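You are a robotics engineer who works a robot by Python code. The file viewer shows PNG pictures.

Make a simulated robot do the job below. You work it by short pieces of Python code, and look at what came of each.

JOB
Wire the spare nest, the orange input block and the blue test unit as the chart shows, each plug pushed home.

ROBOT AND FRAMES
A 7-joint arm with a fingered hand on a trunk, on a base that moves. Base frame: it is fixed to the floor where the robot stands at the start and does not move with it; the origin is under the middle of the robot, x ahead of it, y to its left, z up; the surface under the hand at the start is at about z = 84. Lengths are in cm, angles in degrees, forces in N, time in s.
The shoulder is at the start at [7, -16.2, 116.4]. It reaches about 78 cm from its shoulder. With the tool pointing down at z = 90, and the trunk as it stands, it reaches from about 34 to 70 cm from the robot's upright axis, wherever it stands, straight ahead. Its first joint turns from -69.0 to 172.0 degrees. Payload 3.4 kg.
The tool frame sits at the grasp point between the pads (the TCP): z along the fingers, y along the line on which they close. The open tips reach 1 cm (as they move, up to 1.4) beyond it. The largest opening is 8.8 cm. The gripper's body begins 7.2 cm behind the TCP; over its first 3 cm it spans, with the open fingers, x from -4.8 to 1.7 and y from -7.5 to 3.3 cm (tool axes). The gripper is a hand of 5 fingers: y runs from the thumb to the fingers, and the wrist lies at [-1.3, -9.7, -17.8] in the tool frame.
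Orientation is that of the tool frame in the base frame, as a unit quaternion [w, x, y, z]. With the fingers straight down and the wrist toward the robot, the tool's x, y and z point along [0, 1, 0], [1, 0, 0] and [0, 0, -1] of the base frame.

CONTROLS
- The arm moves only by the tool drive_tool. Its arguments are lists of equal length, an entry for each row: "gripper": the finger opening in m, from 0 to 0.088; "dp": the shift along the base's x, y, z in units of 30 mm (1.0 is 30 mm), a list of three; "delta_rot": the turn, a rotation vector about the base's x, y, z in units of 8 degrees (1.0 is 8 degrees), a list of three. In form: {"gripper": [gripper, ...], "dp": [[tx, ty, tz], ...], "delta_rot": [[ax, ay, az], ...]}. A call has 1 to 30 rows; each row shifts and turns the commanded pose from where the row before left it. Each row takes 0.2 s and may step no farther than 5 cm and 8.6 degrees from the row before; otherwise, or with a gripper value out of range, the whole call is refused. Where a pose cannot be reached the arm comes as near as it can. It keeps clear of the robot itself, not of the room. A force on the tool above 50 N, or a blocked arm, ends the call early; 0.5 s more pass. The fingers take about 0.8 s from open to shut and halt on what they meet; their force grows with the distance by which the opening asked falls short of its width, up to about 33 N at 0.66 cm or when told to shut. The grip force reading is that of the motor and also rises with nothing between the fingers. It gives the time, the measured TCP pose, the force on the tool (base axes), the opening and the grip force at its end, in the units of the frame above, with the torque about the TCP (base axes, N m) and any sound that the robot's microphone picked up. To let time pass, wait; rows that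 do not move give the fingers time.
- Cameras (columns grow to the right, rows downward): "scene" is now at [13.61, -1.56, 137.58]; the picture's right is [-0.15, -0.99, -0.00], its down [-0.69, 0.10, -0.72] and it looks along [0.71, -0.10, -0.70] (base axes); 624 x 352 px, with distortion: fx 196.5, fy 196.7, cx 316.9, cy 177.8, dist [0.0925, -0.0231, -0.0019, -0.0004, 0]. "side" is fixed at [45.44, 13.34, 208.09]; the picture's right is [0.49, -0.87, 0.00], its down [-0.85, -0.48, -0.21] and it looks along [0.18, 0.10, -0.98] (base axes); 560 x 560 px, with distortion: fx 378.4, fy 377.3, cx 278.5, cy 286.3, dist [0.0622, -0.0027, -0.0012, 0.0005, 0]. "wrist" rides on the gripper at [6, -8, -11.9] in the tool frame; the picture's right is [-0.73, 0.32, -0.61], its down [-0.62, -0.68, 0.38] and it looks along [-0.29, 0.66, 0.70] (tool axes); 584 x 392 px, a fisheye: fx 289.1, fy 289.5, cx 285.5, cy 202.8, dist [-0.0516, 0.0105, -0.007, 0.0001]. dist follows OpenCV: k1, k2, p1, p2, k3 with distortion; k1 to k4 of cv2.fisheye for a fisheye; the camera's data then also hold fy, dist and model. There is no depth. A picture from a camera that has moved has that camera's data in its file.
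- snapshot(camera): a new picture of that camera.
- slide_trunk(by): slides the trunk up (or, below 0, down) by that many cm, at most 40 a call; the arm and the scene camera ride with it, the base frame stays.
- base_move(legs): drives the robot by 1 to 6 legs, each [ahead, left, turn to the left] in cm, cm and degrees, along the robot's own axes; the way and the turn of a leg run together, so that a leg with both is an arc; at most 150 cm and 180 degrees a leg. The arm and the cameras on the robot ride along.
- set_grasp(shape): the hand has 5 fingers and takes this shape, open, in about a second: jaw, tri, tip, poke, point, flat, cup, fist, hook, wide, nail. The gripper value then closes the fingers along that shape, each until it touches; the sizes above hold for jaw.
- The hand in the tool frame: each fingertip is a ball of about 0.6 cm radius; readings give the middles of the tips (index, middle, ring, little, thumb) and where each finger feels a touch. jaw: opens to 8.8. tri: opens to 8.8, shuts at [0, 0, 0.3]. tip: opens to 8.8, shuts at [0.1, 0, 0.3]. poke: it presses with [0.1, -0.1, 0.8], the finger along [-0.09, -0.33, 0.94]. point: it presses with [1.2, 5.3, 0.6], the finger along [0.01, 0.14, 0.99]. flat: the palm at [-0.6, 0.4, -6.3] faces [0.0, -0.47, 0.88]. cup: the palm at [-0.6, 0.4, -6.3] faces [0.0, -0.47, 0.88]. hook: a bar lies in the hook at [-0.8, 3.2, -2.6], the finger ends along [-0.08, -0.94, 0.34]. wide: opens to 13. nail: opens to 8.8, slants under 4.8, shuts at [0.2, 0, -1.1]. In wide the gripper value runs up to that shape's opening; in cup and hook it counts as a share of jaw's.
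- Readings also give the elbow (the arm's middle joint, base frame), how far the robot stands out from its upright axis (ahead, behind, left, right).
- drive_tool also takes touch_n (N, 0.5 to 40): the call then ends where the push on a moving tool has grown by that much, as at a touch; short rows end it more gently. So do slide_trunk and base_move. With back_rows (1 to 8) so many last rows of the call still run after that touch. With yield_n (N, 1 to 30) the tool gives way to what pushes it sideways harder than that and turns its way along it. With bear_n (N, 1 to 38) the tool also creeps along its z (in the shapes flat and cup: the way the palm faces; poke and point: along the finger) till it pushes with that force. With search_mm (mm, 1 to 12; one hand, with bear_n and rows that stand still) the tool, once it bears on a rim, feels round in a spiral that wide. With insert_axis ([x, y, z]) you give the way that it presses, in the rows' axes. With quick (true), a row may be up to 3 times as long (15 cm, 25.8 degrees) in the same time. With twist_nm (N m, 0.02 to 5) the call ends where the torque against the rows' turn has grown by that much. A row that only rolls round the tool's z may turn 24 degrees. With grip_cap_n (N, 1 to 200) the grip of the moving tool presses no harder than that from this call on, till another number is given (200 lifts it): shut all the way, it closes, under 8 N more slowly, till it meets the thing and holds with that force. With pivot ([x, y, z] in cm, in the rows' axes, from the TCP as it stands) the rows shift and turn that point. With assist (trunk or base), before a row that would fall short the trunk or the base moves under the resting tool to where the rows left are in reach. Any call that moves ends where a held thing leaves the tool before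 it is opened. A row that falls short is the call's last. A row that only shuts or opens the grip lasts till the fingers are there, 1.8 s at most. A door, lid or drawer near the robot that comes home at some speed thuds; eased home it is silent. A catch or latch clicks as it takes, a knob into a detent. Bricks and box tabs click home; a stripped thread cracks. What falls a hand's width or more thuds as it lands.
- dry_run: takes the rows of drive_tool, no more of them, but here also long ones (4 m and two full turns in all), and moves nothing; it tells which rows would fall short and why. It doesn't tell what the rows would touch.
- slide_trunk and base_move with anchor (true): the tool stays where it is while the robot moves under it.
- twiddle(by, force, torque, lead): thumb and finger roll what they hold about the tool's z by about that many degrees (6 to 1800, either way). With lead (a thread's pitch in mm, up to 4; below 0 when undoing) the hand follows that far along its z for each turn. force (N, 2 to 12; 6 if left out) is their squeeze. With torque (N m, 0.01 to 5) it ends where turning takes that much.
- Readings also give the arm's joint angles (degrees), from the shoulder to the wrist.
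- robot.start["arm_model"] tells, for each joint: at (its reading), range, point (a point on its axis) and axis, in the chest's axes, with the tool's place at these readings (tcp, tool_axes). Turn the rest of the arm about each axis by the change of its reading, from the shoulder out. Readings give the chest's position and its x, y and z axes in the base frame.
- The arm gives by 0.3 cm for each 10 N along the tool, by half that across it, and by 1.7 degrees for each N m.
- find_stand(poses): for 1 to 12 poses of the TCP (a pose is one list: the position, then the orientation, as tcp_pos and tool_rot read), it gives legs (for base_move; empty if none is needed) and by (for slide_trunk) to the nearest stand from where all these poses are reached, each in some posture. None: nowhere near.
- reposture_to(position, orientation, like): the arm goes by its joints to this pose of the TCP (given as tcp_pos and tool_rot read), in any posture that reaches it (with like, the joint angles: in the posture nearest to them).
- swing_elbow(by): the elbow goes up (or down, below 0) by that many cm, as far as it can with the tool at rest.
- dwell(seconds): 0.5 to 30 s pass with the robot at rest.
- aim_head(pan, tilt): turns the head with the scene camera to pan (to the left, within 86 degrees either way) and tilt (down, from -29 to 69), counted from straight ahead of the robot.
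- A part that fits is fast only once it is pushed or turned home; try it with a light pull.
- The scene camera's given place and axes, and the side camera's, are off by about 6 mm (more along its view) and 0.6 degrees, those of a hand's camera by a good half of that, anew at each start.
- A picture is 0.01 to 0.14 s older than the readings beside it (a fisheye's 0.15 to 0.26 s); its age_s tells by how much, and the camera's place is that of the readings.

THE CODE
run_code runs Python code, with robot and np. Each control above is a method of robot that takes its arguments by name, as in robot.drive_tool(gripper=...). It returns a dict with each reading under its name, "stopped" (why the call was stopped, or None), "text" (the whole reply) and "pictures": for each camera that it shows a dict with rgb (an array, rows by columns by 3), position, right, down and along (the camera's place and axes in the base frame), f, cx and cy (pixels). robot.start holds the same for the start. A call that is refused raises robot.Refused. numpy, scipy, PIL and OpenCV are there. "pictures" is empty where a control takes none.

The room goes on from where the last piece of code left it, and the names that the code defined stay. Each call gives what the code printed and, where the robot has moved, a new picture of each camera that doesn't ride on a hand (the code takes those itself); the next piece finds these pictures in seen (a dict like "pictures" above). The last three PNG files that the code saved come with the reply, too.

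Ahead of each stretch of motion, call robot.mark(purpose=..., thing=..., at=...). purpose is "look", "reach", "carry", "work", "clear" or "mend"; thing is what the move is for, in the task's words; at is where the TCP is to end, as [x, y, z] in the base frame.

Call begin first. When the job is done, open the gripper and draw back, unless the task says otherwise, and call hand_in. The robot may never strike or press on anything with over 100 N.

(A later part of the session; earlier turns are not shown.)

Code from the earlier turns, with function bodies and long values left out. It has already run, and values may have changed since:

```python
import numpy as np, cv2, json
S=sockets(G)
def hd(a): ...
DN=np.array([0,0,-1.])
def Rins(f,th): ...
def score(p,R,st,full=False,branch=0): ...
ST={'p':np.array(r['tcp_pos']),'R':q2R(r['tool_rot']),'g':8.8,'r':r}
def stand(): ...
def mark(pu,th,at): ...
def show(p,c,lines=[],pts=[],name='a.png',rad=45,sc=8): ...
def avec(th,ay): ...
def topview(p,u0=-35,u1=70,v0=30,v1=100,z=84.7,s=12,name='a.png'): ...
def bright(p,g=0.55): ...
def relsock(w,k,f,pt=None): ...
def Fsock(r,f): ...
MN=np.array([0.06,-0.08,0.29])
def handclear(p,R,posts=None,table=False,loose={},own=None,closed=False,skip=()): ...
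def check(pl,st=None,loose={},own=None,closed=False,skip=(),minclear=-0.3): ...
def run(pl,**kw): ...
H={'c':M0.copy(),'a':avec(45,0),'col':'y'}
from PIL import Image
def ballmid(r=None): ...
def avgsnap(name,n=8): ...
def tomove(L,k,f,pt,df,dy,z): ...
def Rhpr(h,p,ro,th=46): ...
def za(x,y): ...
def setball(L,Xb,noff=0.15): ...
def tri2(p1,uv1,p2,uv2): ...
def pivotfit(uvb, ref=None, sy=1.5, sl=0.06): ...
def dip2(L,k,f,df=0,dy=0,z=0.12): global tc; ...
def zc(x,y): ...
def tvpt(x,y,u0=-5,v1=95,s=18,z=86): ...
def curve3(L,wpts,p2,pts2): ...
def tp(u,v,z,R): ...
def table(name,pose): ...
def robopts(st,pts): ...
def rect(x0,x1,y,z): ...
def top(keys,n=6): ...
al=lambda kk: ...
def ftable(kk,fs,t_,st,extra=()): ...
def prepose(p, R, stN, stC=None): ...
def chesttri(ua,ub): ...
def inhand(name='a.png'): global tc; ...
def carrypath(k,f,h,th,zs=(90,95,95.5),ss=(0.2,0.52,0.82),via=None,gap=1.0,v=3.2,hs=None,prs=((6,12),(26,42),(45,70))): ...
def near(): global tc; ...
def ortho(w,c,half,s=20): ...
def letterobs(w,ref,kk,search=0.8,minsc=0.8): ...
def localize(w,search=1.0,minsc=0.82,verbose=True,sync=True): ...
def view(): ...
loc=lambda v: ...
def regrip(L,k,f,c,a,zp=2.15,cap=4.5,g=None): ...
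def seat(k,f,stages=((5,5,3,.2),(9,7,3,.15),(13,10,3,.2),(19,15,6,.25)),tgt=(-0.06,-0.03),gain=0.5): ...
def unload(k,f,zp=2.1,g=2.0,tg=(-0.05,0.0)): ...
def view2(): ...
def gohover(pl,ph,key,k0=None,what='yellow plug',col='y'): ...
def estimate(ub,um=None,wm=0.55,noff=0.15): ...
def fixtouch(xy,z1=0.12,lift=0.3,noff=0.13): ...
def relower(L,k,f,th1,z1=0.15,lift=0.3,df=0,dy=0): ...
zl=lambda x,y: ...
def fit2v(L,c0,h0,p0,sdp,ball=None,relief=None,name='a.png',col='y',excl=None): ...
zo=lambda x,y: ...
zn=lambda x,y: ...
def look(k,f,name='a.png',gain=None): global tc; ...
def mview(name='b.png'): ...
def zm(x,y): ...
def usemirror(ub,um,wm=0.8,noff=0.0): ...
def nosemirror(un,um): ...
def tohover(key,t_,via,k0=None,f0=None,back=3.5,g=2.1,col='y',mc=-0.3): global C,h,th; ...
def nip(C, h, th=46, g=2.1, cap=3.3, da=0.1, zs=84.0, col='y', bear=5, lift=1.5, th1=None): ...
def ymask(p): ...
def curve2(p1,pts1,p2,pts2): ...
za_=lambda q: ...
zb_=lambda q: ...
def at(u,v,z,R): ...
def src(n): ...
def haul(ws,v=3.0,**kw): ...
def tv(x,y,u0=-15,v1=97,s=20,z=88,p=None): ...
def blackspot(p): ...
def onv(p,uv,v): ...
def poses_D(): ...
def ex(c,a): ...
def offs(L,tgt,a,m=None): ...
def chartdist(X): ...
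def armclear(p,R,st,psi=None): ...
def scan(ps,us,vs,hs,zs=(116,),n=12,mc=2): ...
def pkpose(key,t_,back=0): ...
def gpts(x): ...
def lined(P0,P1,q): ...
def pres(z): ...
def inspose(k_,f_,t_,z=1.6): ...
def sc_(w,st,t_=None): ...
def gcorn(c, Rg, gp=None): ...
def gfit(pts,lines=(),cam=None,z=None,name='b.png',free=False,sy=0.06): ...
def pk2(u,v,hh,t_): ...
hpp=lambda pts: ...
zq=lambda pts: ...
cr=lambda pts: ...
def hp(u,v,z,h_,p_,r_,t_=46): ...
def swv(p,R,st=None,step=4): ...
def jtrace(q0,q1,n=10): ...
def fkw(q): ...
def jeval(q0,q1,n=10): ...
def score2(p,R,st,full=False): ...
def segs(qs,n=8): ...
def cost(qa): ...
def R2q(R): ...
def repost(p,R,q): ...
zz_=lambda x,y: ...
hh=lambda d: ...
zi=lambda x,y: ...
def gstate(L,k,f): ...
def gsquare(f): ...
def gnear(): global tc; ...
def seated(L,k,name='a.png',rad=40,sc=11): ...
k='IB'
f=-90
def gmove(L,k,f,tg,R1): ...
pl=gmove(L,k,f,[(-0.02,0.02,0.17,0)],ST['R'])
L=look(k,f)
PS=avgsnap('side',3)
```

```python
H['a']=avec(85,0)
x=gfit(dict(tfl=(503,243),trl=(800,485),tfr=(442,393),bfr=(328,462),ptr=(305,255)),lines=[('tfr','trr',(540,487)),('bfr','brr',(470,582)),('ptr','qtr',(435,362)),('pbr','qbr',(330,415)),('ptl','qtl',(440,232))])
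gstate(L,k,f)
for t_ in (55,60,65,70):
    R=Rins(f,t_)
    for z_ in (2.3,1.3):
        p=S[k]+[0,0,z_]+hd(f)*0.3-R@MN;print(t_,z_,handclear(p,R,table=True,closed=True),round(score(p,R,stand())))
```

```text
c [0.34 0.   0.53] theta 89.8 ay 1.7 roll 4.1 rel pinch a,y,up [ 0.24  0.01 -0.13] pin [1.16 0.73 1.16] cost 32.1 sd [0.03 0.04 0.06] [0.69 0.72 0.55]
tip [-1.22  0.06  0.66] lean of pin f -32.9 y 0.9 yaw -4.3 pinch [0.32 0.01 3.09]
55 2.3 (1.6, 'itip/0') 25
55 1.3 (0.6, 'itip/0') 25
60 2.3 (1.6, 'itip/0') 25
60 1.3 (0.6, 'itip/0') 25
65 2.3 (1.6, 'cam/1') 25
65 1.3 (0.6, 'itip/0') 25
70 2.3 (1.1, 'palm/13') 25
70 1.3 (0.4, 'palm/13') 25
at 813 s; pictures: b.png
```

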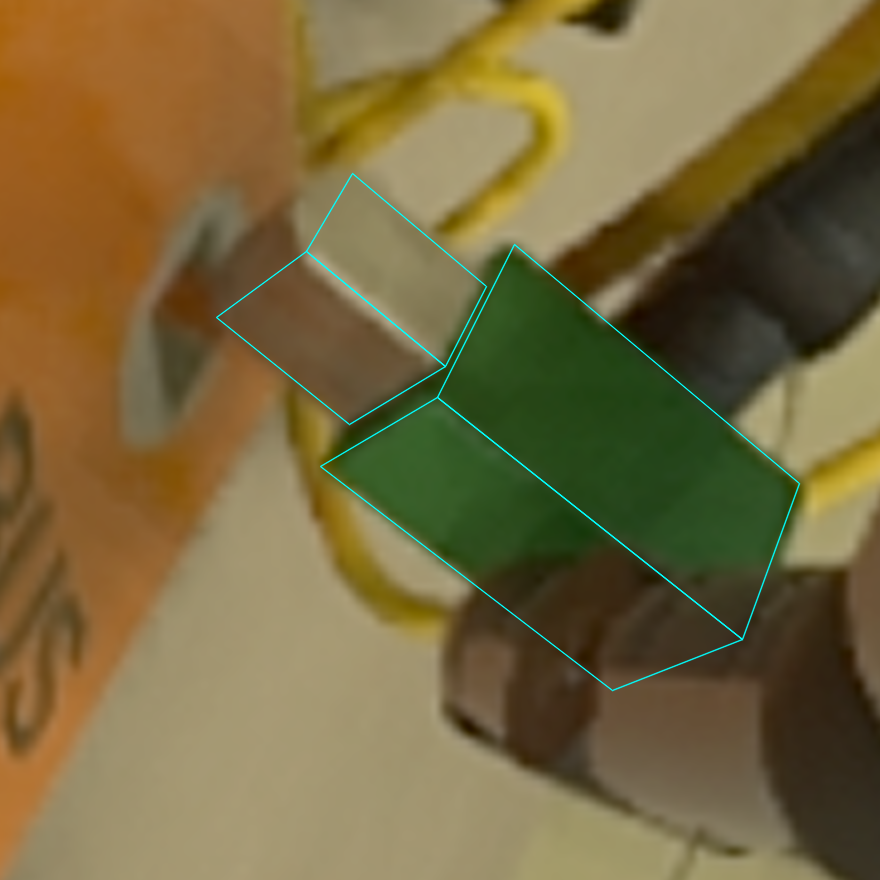

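```python
def pm(L,k,f,df,dy,z): return tomove(L,k,f,ballmid(),df,dy,z)
mark('mend','green plug upright in BUS on the orange block',S[k]+[0,0,3])
R=ST['R'];p1=pm(L,k,f,0.9,-0.02,3.05);p2=pm(L,k,f,1.36,-0.02,2.85);p3=pm(L,k,f,1.34,-0.02,2.5)
r=run([(p1,R,0),(p2,R,0),(p3,R,0),(p3,R,0)],grip_cap_n=7)
ax=-hd(f)*np.sin(np.radians(36))+DN*np.cos(np.radians(36))
r=run([(p3+ax*0.25,R,0)]*3,bear_n=2.5,insert_axis=[float(a) for a in ax],grip_cap_n=7)
print('F',Fsock(r,f));L=look(k,f);print(relsock(L,k,f,ballmid()))
```

```text
t 813.9 uvz [22.11 62.09 90.06] err [ 0.08 -0.33  0.28] [ 0.09 -0.   -0.01] F [-0.3, 0.0, 0.4] open 0.95 3.6 q [-37.  61.  21.  59.  -4. -30.  31.] stop None
   | touch: [[0.1, 0.75, 0.31], -, -, -, [0.01, -0.71, 0.32]]
   | joints allow a turn about the tool's z of: [70.0, -20.0]
t 814.9 uvz [21.76 62.14 89.85] err [ 0.06 -0.12  0.28] [ 0.05 -0.04 -0.07] F [-0.4, 0.4, -0.3] open 0.94 3.7 q [-37.  60.  21.  59.  -4. -30.  31.] stop None
   | mean force: [-0.1, -0.01, 0.01]
   | touch: [[0.13, 0.71, 0.31], -, -, -, [0.08, -0.78, 0.27]]
   | joints allow a turn about the tool's z of: [70.0, -20.0]
F [-0.02 -0.1   0.01]
   index centre f 0.13 y 1.19 a 0.11 contact-centre f -0.12 y -0.48 a -0.05
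   thumb centre f 0.01 y -1.23 a -0.04 contact-centre f -0.01 y 0.45 a 0.04
rings ['IP'] letters 4 shift uvz [-0.15 -0.   -0.18] rot [-0.01  0.02  0.03] rms px 0.15
[ 1.15 -0.01  2.39]
at 815 s; pictures: scene, side, a.png
```

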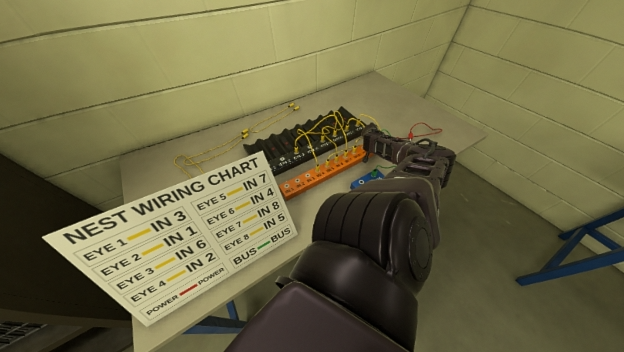

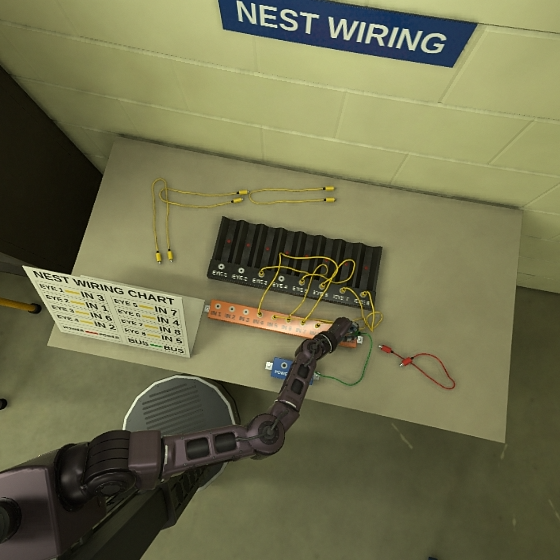

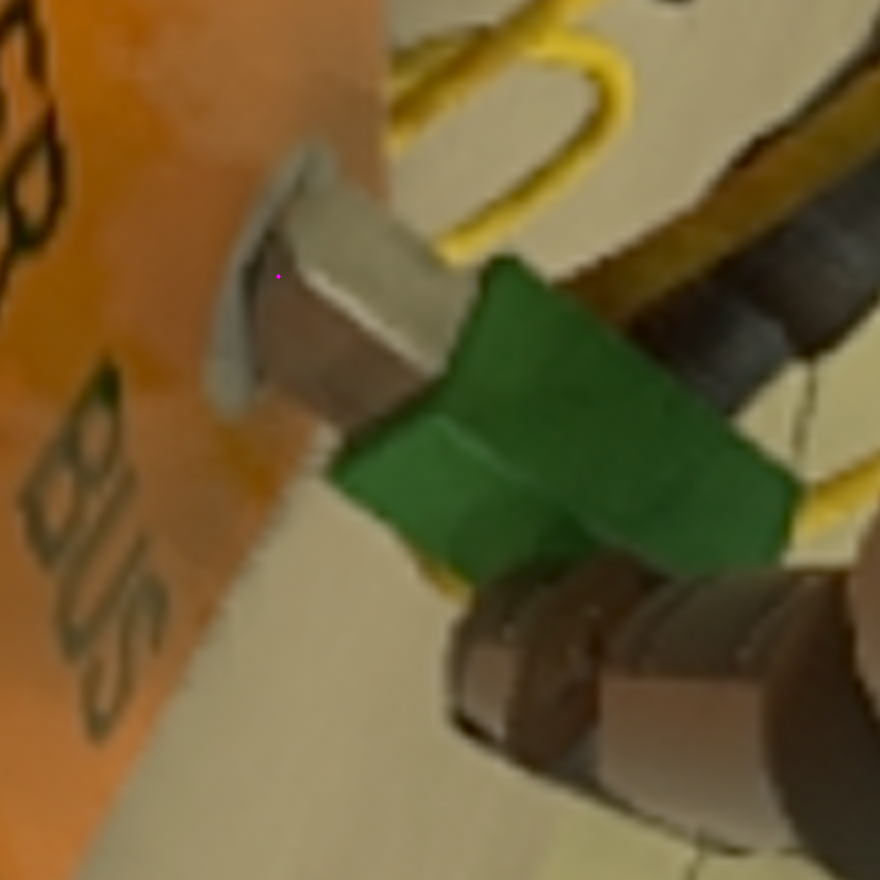

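```python
R=ST['R'];rad_=2.78
pl=[(pm(L,k,f,-0.655+rad_*np.sin(np.radians(a)),-0.01,rad_*np.cos(np.radians(a))),R,0) for a in (38,38,33,28,23,18,15,15)]
r=run(pl,grip_cap_n=7)
print('F',Fsock(r,f));L=look(k,f);print(relsock(L,k,f,ballmid()))
```

```text
t 816.6 uvz [20.74 62.08 90.14] err [ 0.   -0.23  0.23] [-0.1  -0.06 -0.11] F [0.6, -1.6, 1.9] open 0.77 7.0 q [-38.  60.  22.  63.  -4. -33.  31.] stop None
   | touch: [[-0.03, 0.83, 0.47], -, -, -, [-0.08, -0.69, 0.36]]
   | joints allow a turn about the tool's z of: [80.0, -30.0]
F [1.71 0.1  1.9 ]
   index centre f 0.24 y 1.09 a 0.00 contact-centre f -0.02 y -0.26 a 0.02
   thumb centre f 0.11 y -1.14 a -0.13 contact-centre f 0.06 y 0.45 a 0.05
rings ['IP'] letters 4 shift uvz [-0.22 -0.   -0.18] rot [-0.05  0.01  0.01] rms px 0.08
[0.22 0.04 2.79]
at 817 s; pictures: scene, side, a.png
```

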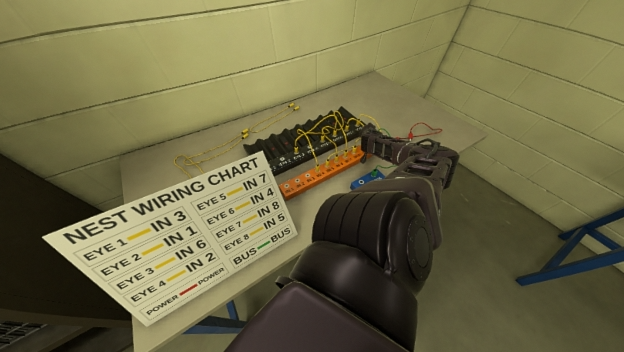

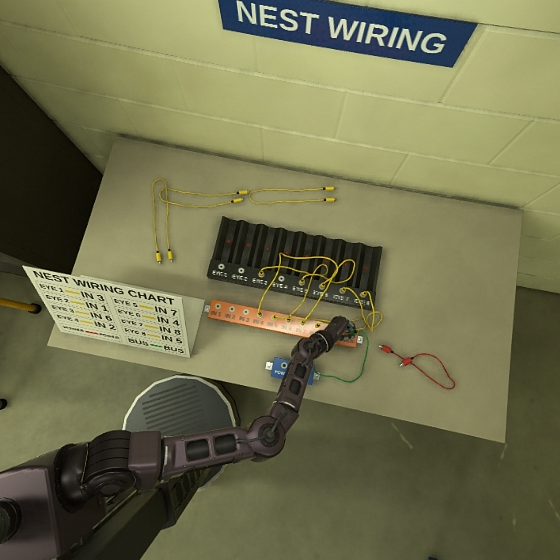

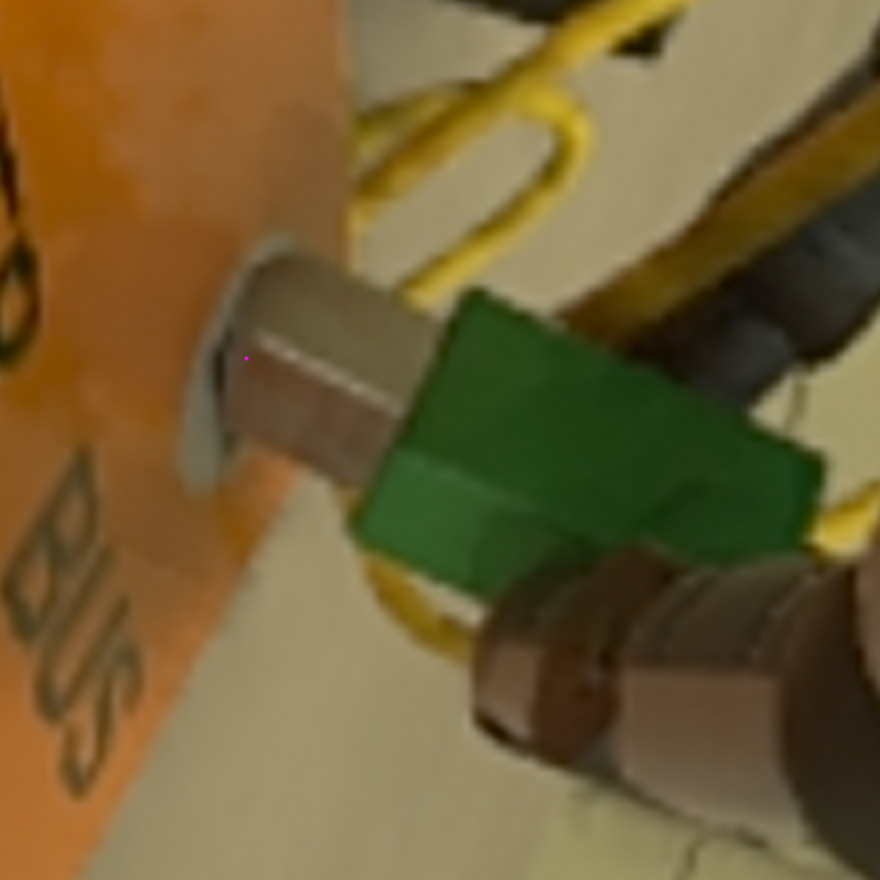

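```python
H['a']=avec(68,0)
x=gfit(dict(tfl=(472,285),trl=(825,457),tfr=(400,445),bfr=(352,535),ptr=(255,333)),lines=[('tfr','trr',(540,512)),('bfr','brr',(480,598)),('ptr','qtr',(392,408)),('pbr','qbr',(335,482)),('ptl','qtl',(400,295))])
gstate(L,k,f)
print({q:relsock(L,k,f,v).round(2) for q,v in gcorn(H['c'],H['Rg']).items() if q[0]=='p'})
```

```text
c [ 0.1  -0.02  0.56] theta 71.4 ay -1.8 roll 1.9 rel pinch a,y,up [ 0.23  0.02 -0.12] pin [1.16 0.72 1.16] cost 11.7 sd [0.03 0.04 0.06] [0.7  0.97 0.68]
tip [-0.48 -0.08  0.02] lean of pin f -16.4 y -2.7 yaw -1.3 pinch [0.22 0.04 2.79]
{'ptl': array([-0.99,  0.3 ,  0.29]), 'ptr': array([-1.  , -0.41,  0.33]), 'pbl': array([ 0.12,  0.26, -0.03]), 'pbr': array([ 0.1 , -0.45,  0.01])}
at 817 s; pictures: b.png
```

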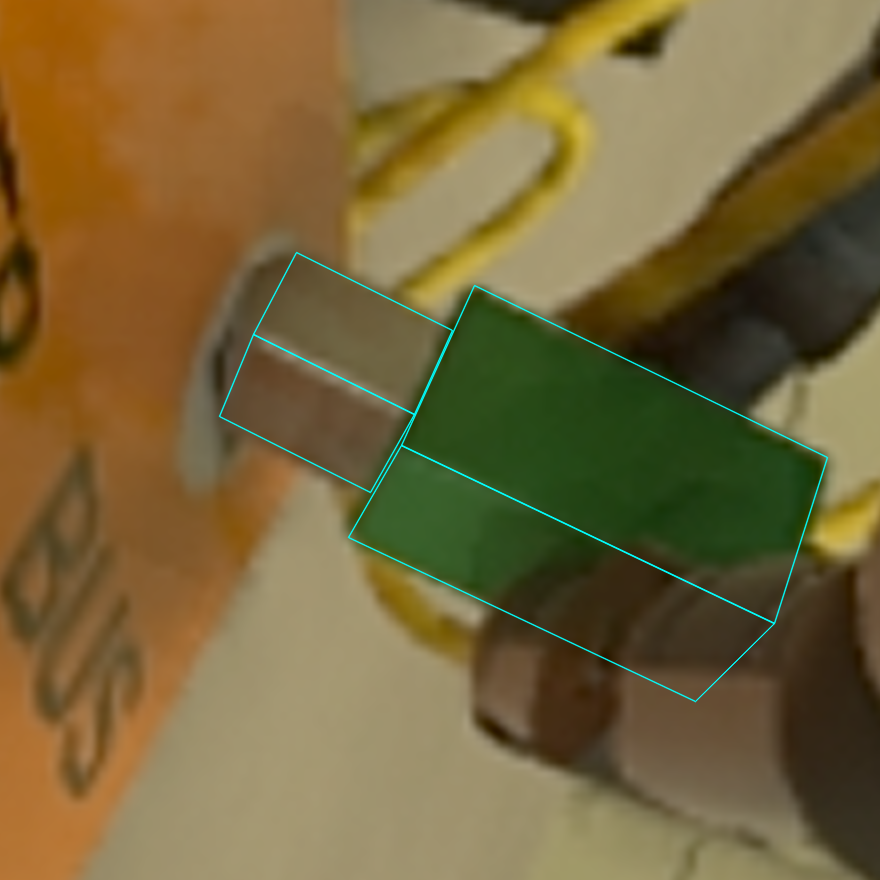

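```python
R=ST['R']
pl=[(pm(L,k,f,*q),R,0) for q in [(0.27,0.08,2.93),(0.5,0.1,2.88),(0.73,0.1,2.8),(0.72,0.1,2.72),(0.66,0.1,2.55),(0.6,0.1,2.42),(0.6,0.1,2.42)]]
r=run(pl,grip_cap_n=7);F=Fsock(r,f);print('F',F)
if F[2]<2.0:
    pl=[(pm(L,k,f,*q),R,0) for q in [(0.35,0.08,2.42),(0.1,0.06,2.42),(-0.08,0.05,2.4),(-0.08,0.05,2.4)]]
    r=run(pl,grip_cap_n=7);print('F',Fsock(r,f))
L=look(k,f);print(relsock(L,k,f,ballmid()))
```

```text
t 818.5 uvz [21.2  62.42 89.71] err [ 0.24 -0.19  0.17] [ 0.13 -0.06 -0.01] F [1.4, -2.3, 3.1] open 0.74 7.4 q [-36.  60.  20.  60.  -4. -31.  31.] stop None
   | touch: [[0.08, 0.71, 0.35], -, -, -, [-0.18, -0.73, 0.32]]
   | joints allow a turn about the tool's z of: [70.0, -30.0]
F [2.61 0.66 3.1 ]
   index centre f 0.24 y 1.09 a 0.00 contact-centre f -0.18 y -0.38 a 0.05
   thumb centre f 0.21 y -1.16 a -0.32 contact-centre f -0.02 y 0.43 a 0.13
rings ['IP'] letters 4 shift uvz [-0.24  0.01 -0.18] rot [-0.07  0.02 -0.02] rms px 0.08
[0.62 0.22 2.52]
at 819 s; pictures: scene, side, a.png
```

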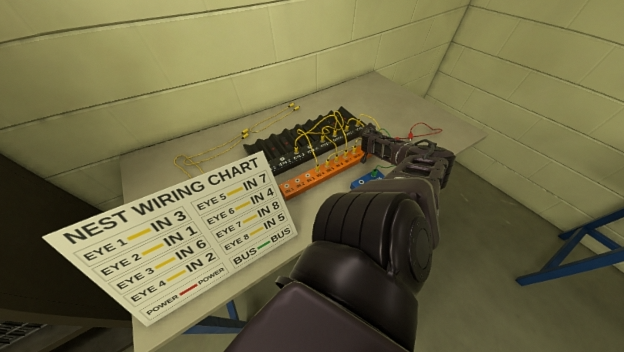

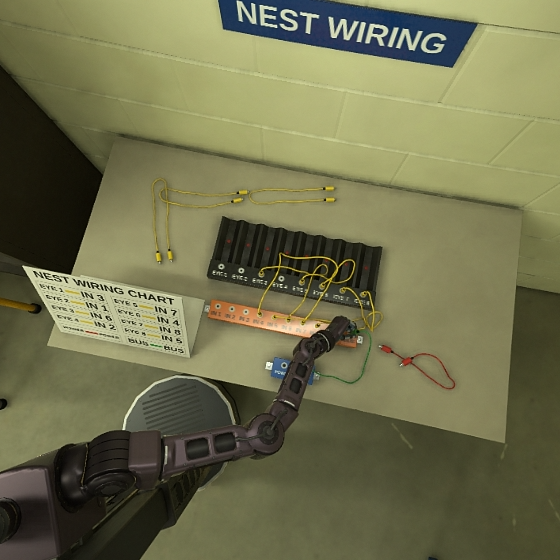

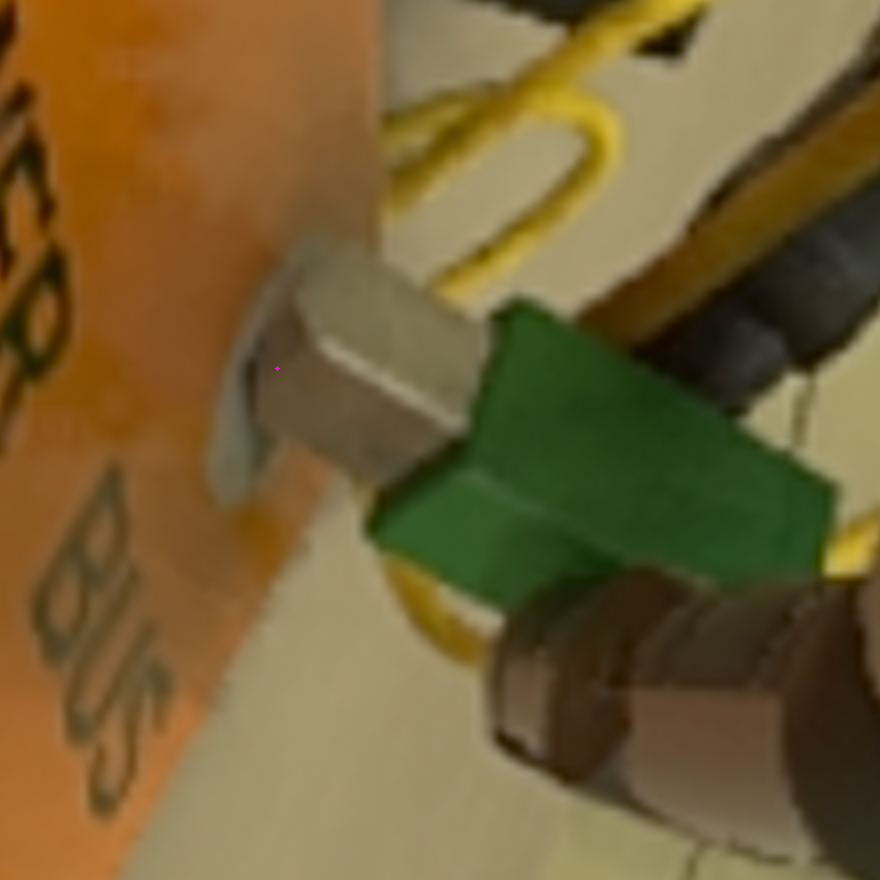

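```python
H['a']=avec(78,0)
x=gfit(dict(tfl=(517,295),trl=(838,490),tfr=(473,465),bfr=(367,535),ptr=(320,343)),lines=[('tfr','trr',(600,545)),('bfr','brr',(505,612)),('ptr','qtr',(458,425)),('pbr','qbr',(365,480)),('ptl','qtl',(430,290))])
gstate(L,k,f)
print({q:relsock(L,k,f,v).round(2) for q,v in gcorn(H['c'],H['Rg']).items() if q[0]=='p'})
show(bright(L,0.6),S[k]+[0,0,0.6],[],[],'c.png',rad=28,sc=16);
```

```text
c [-0.05 -0.04  0.52] theta 86.2 ay -5.4 roll 3.3 rel pinch a,y,up [ 0.14  0.01 -0.14] pin [1.16 0.72 1.15] cost 13.8 sd [0.03 0.04 0.06] [0.66 0.73 0.53]
tip [-0.7  -0.07  0.09] lean of pin f -29.7 y -6.1 yaw -0.1 pinch [0.62 0.22 2.52]
{'ptl': array([-1.11,  0.34,  0.46]), 'ptr': array([-1.11, -0.37,  0.55]), 'pbl': array([-0.13,  0.26, -0.13]), 'pbr': array([-0.13, -0.44, -0.04])}
at 819 s; pictures: b.png, c.png
```

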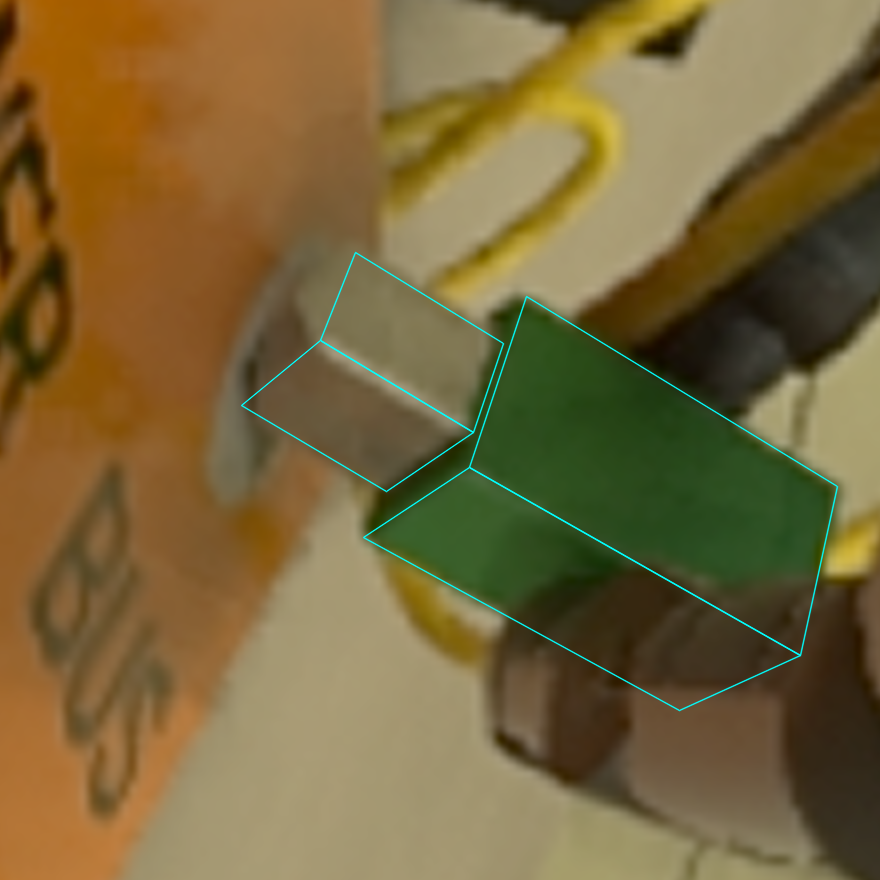

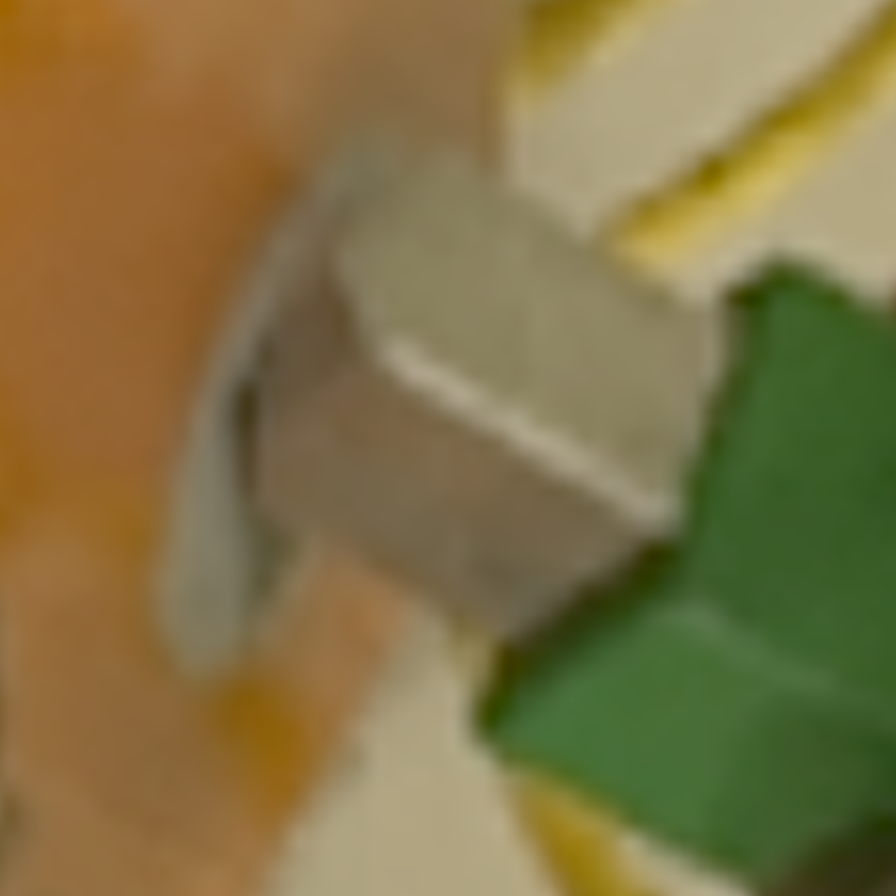

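```python
R=ST['R'];rad_=2.87
pts=[(-0.655+rad_*np.sin(np.radians(a)),y_,rad_*np.cos(np.radians(a))) for a,y_ in ((21,0.15),(14,0.08),(7,0.04),(0,0.03),(-7,0.03))]+[(-1.35,0.03,2.8),(-1.6,0.03,2.7),(-1.7,0.03,2.58),(-1.7,0.03,2.5),(-1.7,0.03,2.5)]
pl=[(pm(L,k,f,*q),R,0) for q in pts];check(pl,closed=True)
r=run(pl,grip_cap_n=6)
print('F',Fsock(r,f));L=look(k,f);print(relsock(L,k,f,ballmid()))
```

```text
n 10 min score 25.0 clear (1.6, 'itip/0') at row 8
t 820.7 uvz [18.83 62.05 89.75] err [-0.07 -0.27  0.22] [ 0.09 -0.03  0.02] F [1.1, -1.2, 5.1] open 0.74 5.7 q [-39.  58.  22.  68.  -5. -37.  31.] stop None
   | touch: [[0.0, 0.59, 0.27], -, -, -, [-0.3, -0.86, 0.23]]
   | joints allow a turn about the tool's z of: [80.0, -30.0]
F [1.47 0.7  5.1 ]
   index centre f 0.07 y 0.95 a 0.06 contact-centre f -0.02 y -0.36 a -0.13
   thumb centre f 0.18 y -0.99 a -0.35 contact-centre f 0.00 y 0.13 a 0.01
rings ['IP'] letters 3 shift uvz [-0.35  0.03 -0.17] rot [ 0.    0.02 -0.06] rms px 0.07
[-1.92 -0.    2.6 ]
at 821 s; pictures: scene, side, a.png
```

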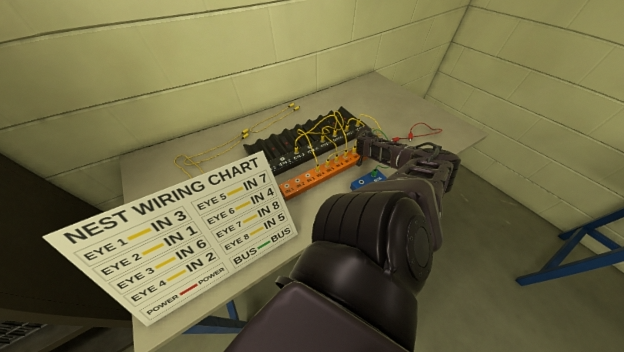

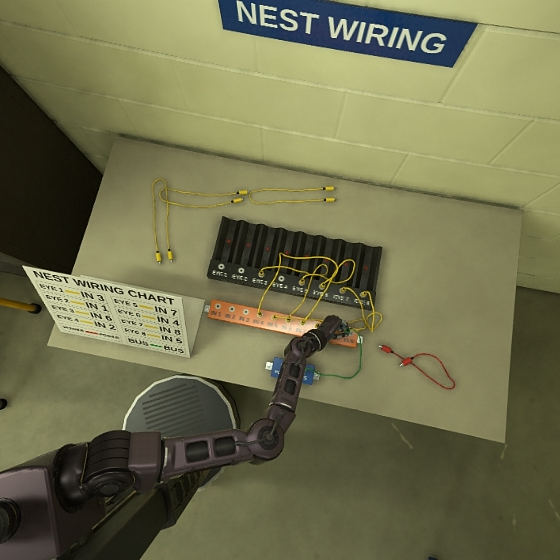

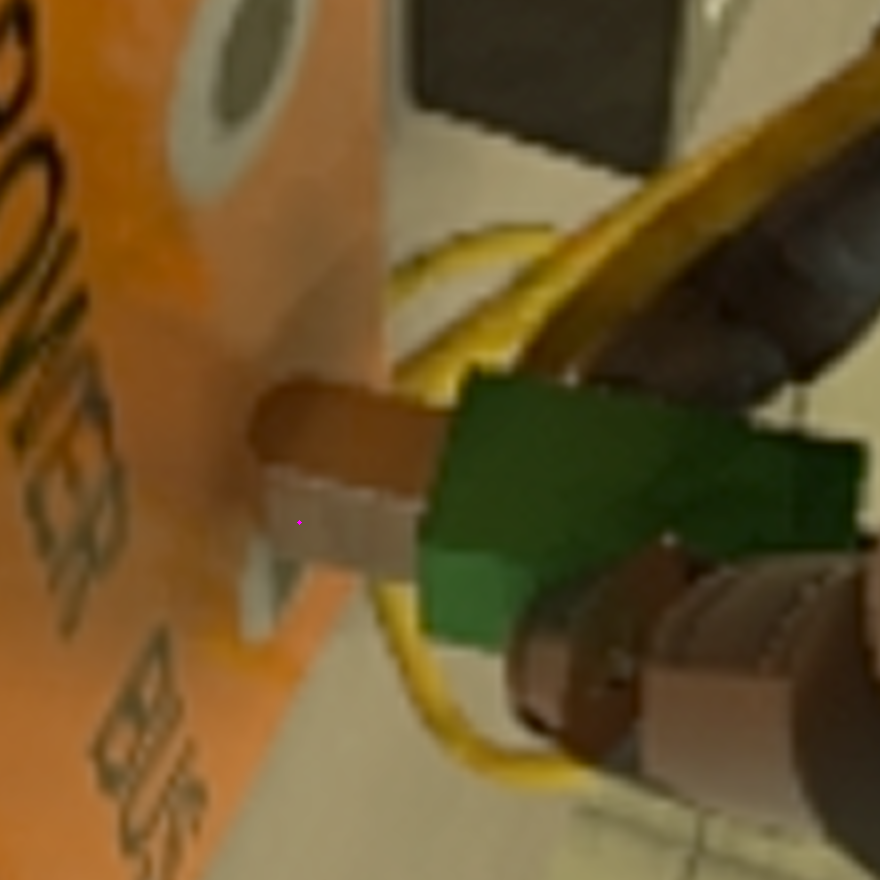

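```python
H['a']=avec(55,0)
x=gfit(dict(tfl=(470,370),trl=(864,445),tfr=(422,550),bfr=(425,637),ptr=(270,468),ptl=(297,380)),lines=[('tfr','trr',(530,565)),('bfr','brr',(500,650)),('ptr','qtr',(415,497)),('pbr','qbr',(400,578))])
gstate(L,k,f)
print({q:relsock(L,k,f,v).round(2) for q,v in gcorn(H['c'],H['Rg']).items() if q[0]=='p'})
PS=avgsnap('side',3);topview(PS,u0=0,u1=40,v0=35,v1=75,z=87,s=22,name='c.png')
Image.fromarray(cv2.resize(L['rgb'],None,fx=2,fy=2,interpolation=cv2.INTER_CUBIC)).save('a.png');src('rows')
```

```text
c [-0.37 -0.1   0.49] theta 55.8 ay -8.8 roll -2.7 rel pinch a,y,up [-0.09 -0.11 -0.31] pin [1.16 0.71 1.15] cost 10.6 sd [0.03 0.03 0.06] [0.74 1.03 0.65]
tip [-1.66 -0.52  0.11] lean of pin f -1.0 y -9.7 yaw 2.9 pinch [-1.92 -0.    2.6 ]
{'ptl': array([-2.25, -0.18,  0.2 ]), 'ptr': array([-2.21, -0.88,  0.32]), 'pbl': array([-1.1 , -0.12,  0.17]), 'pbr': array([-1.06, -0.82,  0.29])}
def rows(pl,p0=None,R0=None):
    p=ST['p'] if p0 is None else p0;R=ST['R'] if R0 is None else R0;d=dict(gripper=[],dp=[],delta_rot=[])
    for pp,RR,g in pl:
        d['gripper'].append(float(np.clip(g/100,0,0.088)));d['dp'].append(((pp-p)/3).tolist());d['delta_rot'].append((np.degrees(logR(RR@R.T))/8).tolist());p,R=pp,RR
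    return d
at 821 s; pictures: b.png, c.png, a.png
```

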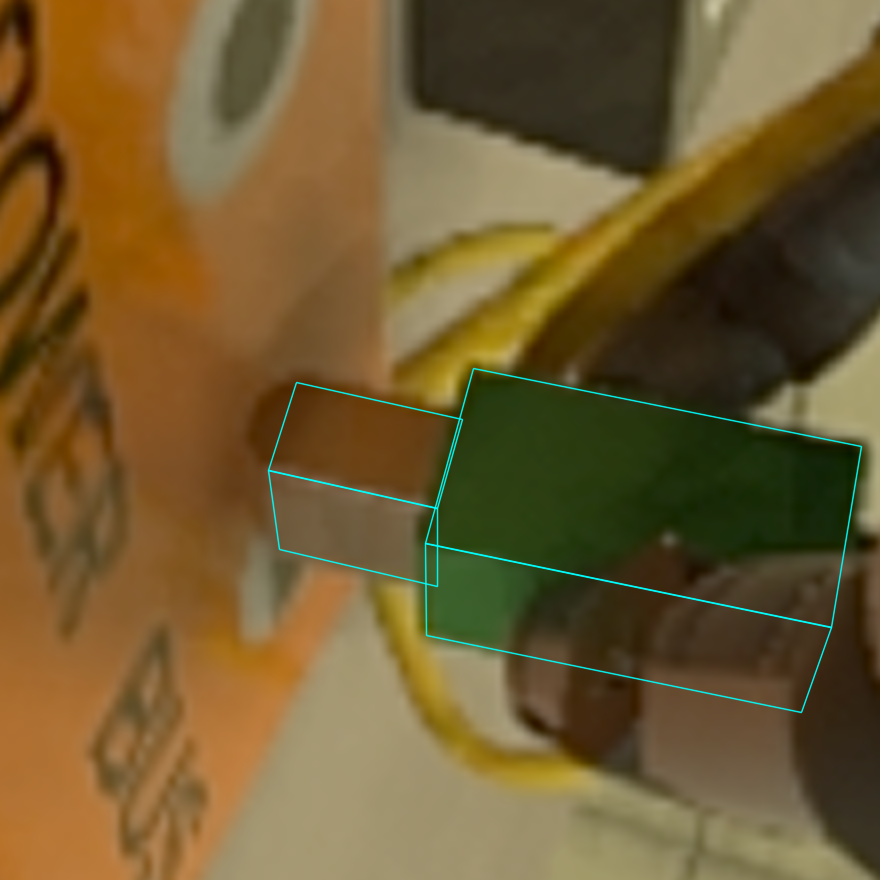

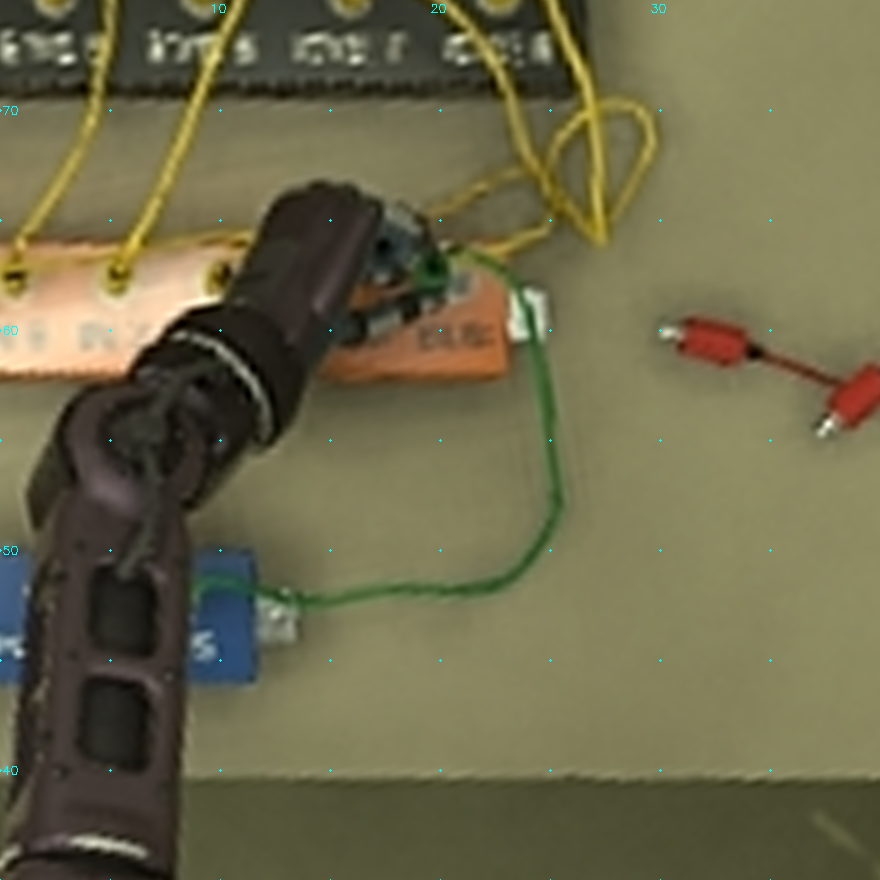

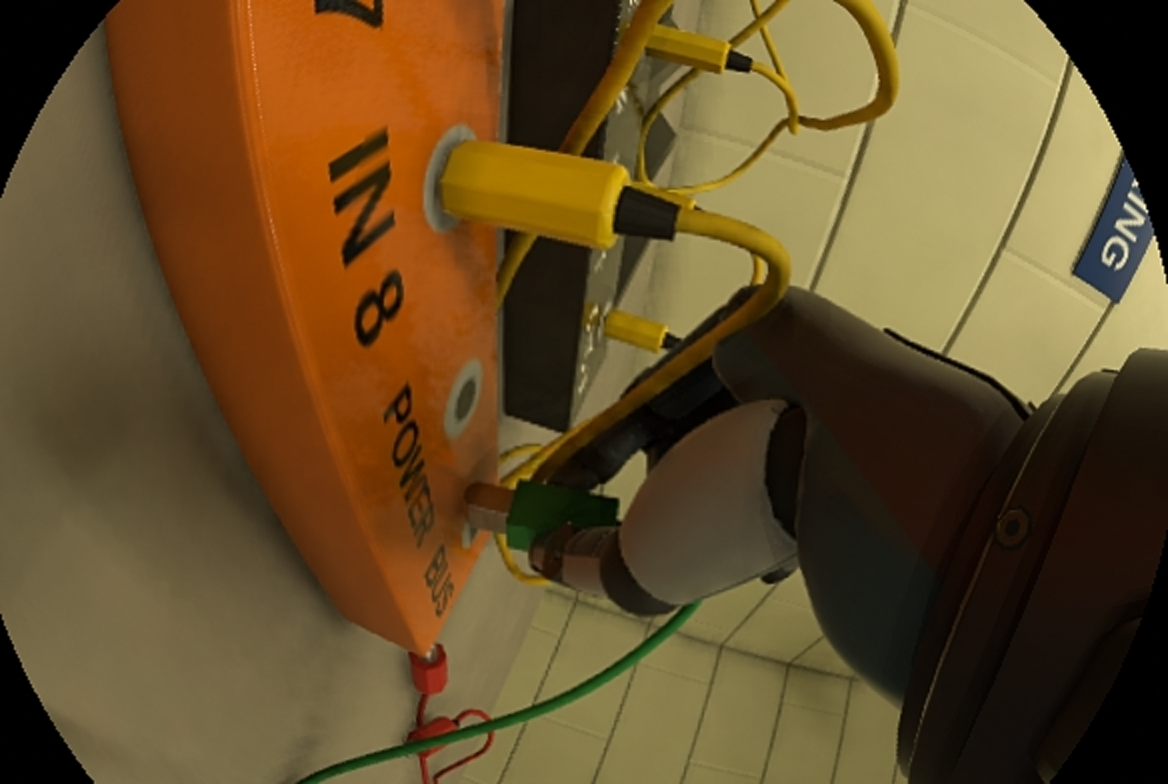

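```python
R=ST['R']
pts=[(-1.85,-0.2,2.72),(-1.6,-0.45,2.74),(-1.25,-0.6,2.74),(-0.9,-0.6,2.74),(-0.55,-0.6,2.74),(-0.25,-0.6,2.74),(-0.1,-0.6,2.74),(-0.1,-0.6,2.74)]
pl=[(pm(L,k,f,*q),R,0) for q in pts]
r=run(pl,bear_n=2.5,insert_axis=[0,0,-1],grip_cap_n=6)
print('F',Fsock(r,f));L=look(k,f);print(relsock(L,k,f,ballmid()))
```

```text
t 822.6 uvz [20.66 61.42 89.85] err [-0.01 -0.39  0.06] [ 0.18  0.05 -0.01] F [-0.2, -0.6, 0.5] open 0.81 3.2 q [-40.  59.  24.  64.  -5. -33.  31.] stop None
   | touch: [[0.07, 0.8, 0.27], -, -, -, [0.0, -0.64, 0.21]]
   | joints allow a turn about the tool's z of: [80.0, -30.0]
F [ 0.51 -0.37  0.5 ]
   index centre f 0.01 y 0.84 a 0.04 contact-centre f -0.00 y -0.04 a -0.05
   thumb centre f -0.02 y -0.86 a -0.13 contact-centre f 0.01 y 0.22 a 0.03
rings ['IP'] letters 2 shift uvz [-0.29  0.04 -0.13] rot [-0.01  0.01  0.03] rms px 0.08
[-0.18 -0.63  2.52]
at 823 s; pictures: scene, side, a.png
```

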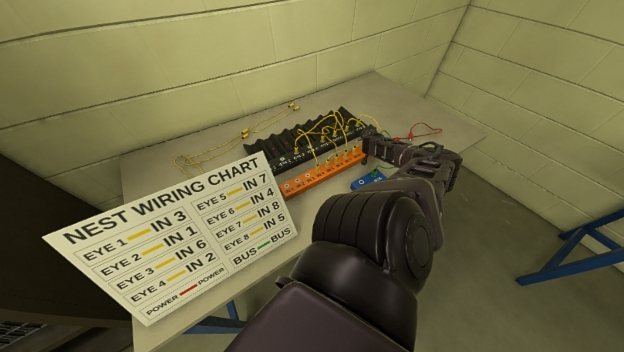

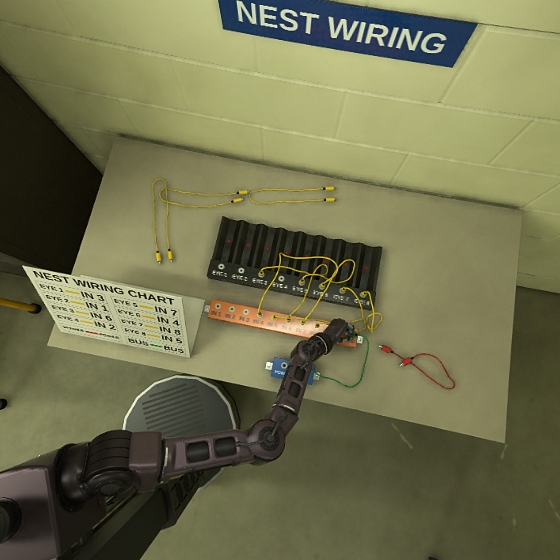

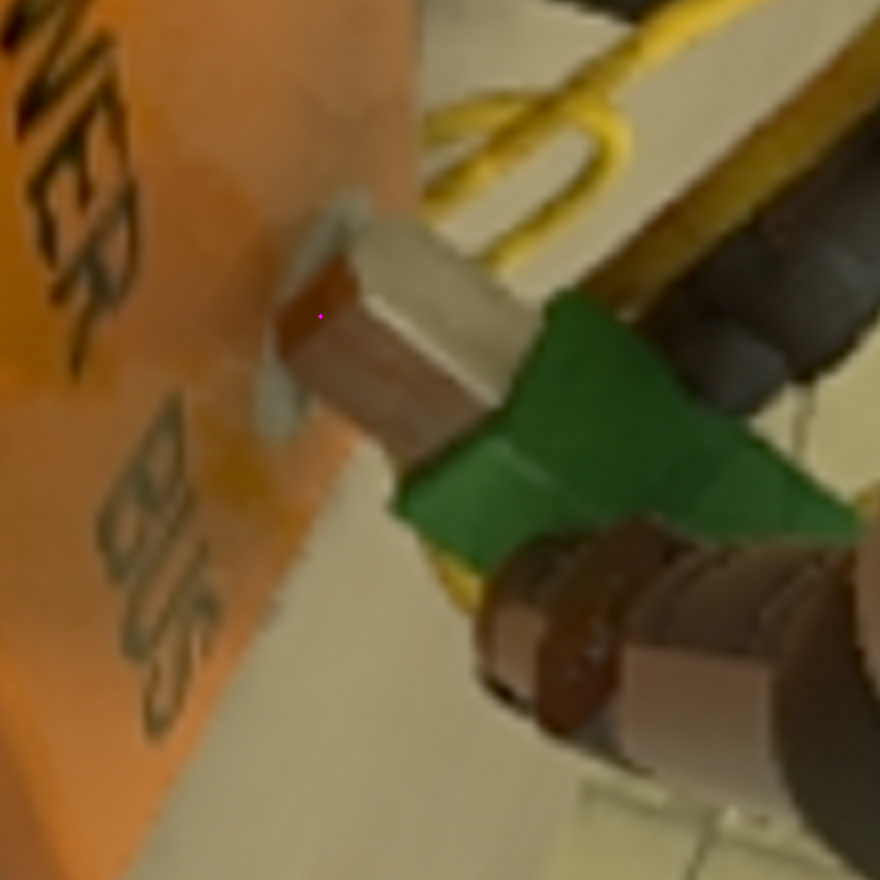

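```python
H['a']=avec(85,0)
x=gfit(dict(tfl=(570,288),tfr=(500,435),bfr=(393,507),ptr=(362,295),pbr=(290,368)),lines=[('tfl','trl',(855,522)),('tfr','trr',(560,485)),('bfr','brr',(480,575)),('ptr','qtr',(490,400)),('pbr','qbr',(385,450)),('ptl','qtl',(500,283))],sy=0.15)
gstate(L,k,f);print(ST['r']['fingertips'],ST['r']['t'])
Image.fromarray(cv2.resize(L['rgb'],None,fx=2,fy=2,interpolation=cv2.INTER_CUBIC)).save('a.png')
```

```text
c [-0.29  0.11  0.62] theta 85.1 ay 4.0 roll 4.7 rel pinch a,y,up [-0.29  0.18 -0.4 ] pin [1.16 0.72 1.15] cost 16.7 sd [0.03 0.06 0.09] [0.7  0.82 0.71]
tip [-1.   -0.36  0.31] lean of pin f -28.9 y 3.2 yaw -6.1 pinch [-0.18 -0.63  2.52]
[[0.11, 0.84, 0.3], [-0.71, -0.24, -4.6], [-2.09, -0.54, -5.25], [-3.1, -0.61, -5.69], [-0.02, -0.86, 0.18]] 822.6
at 823 s; pictures: b.png, a.png
```

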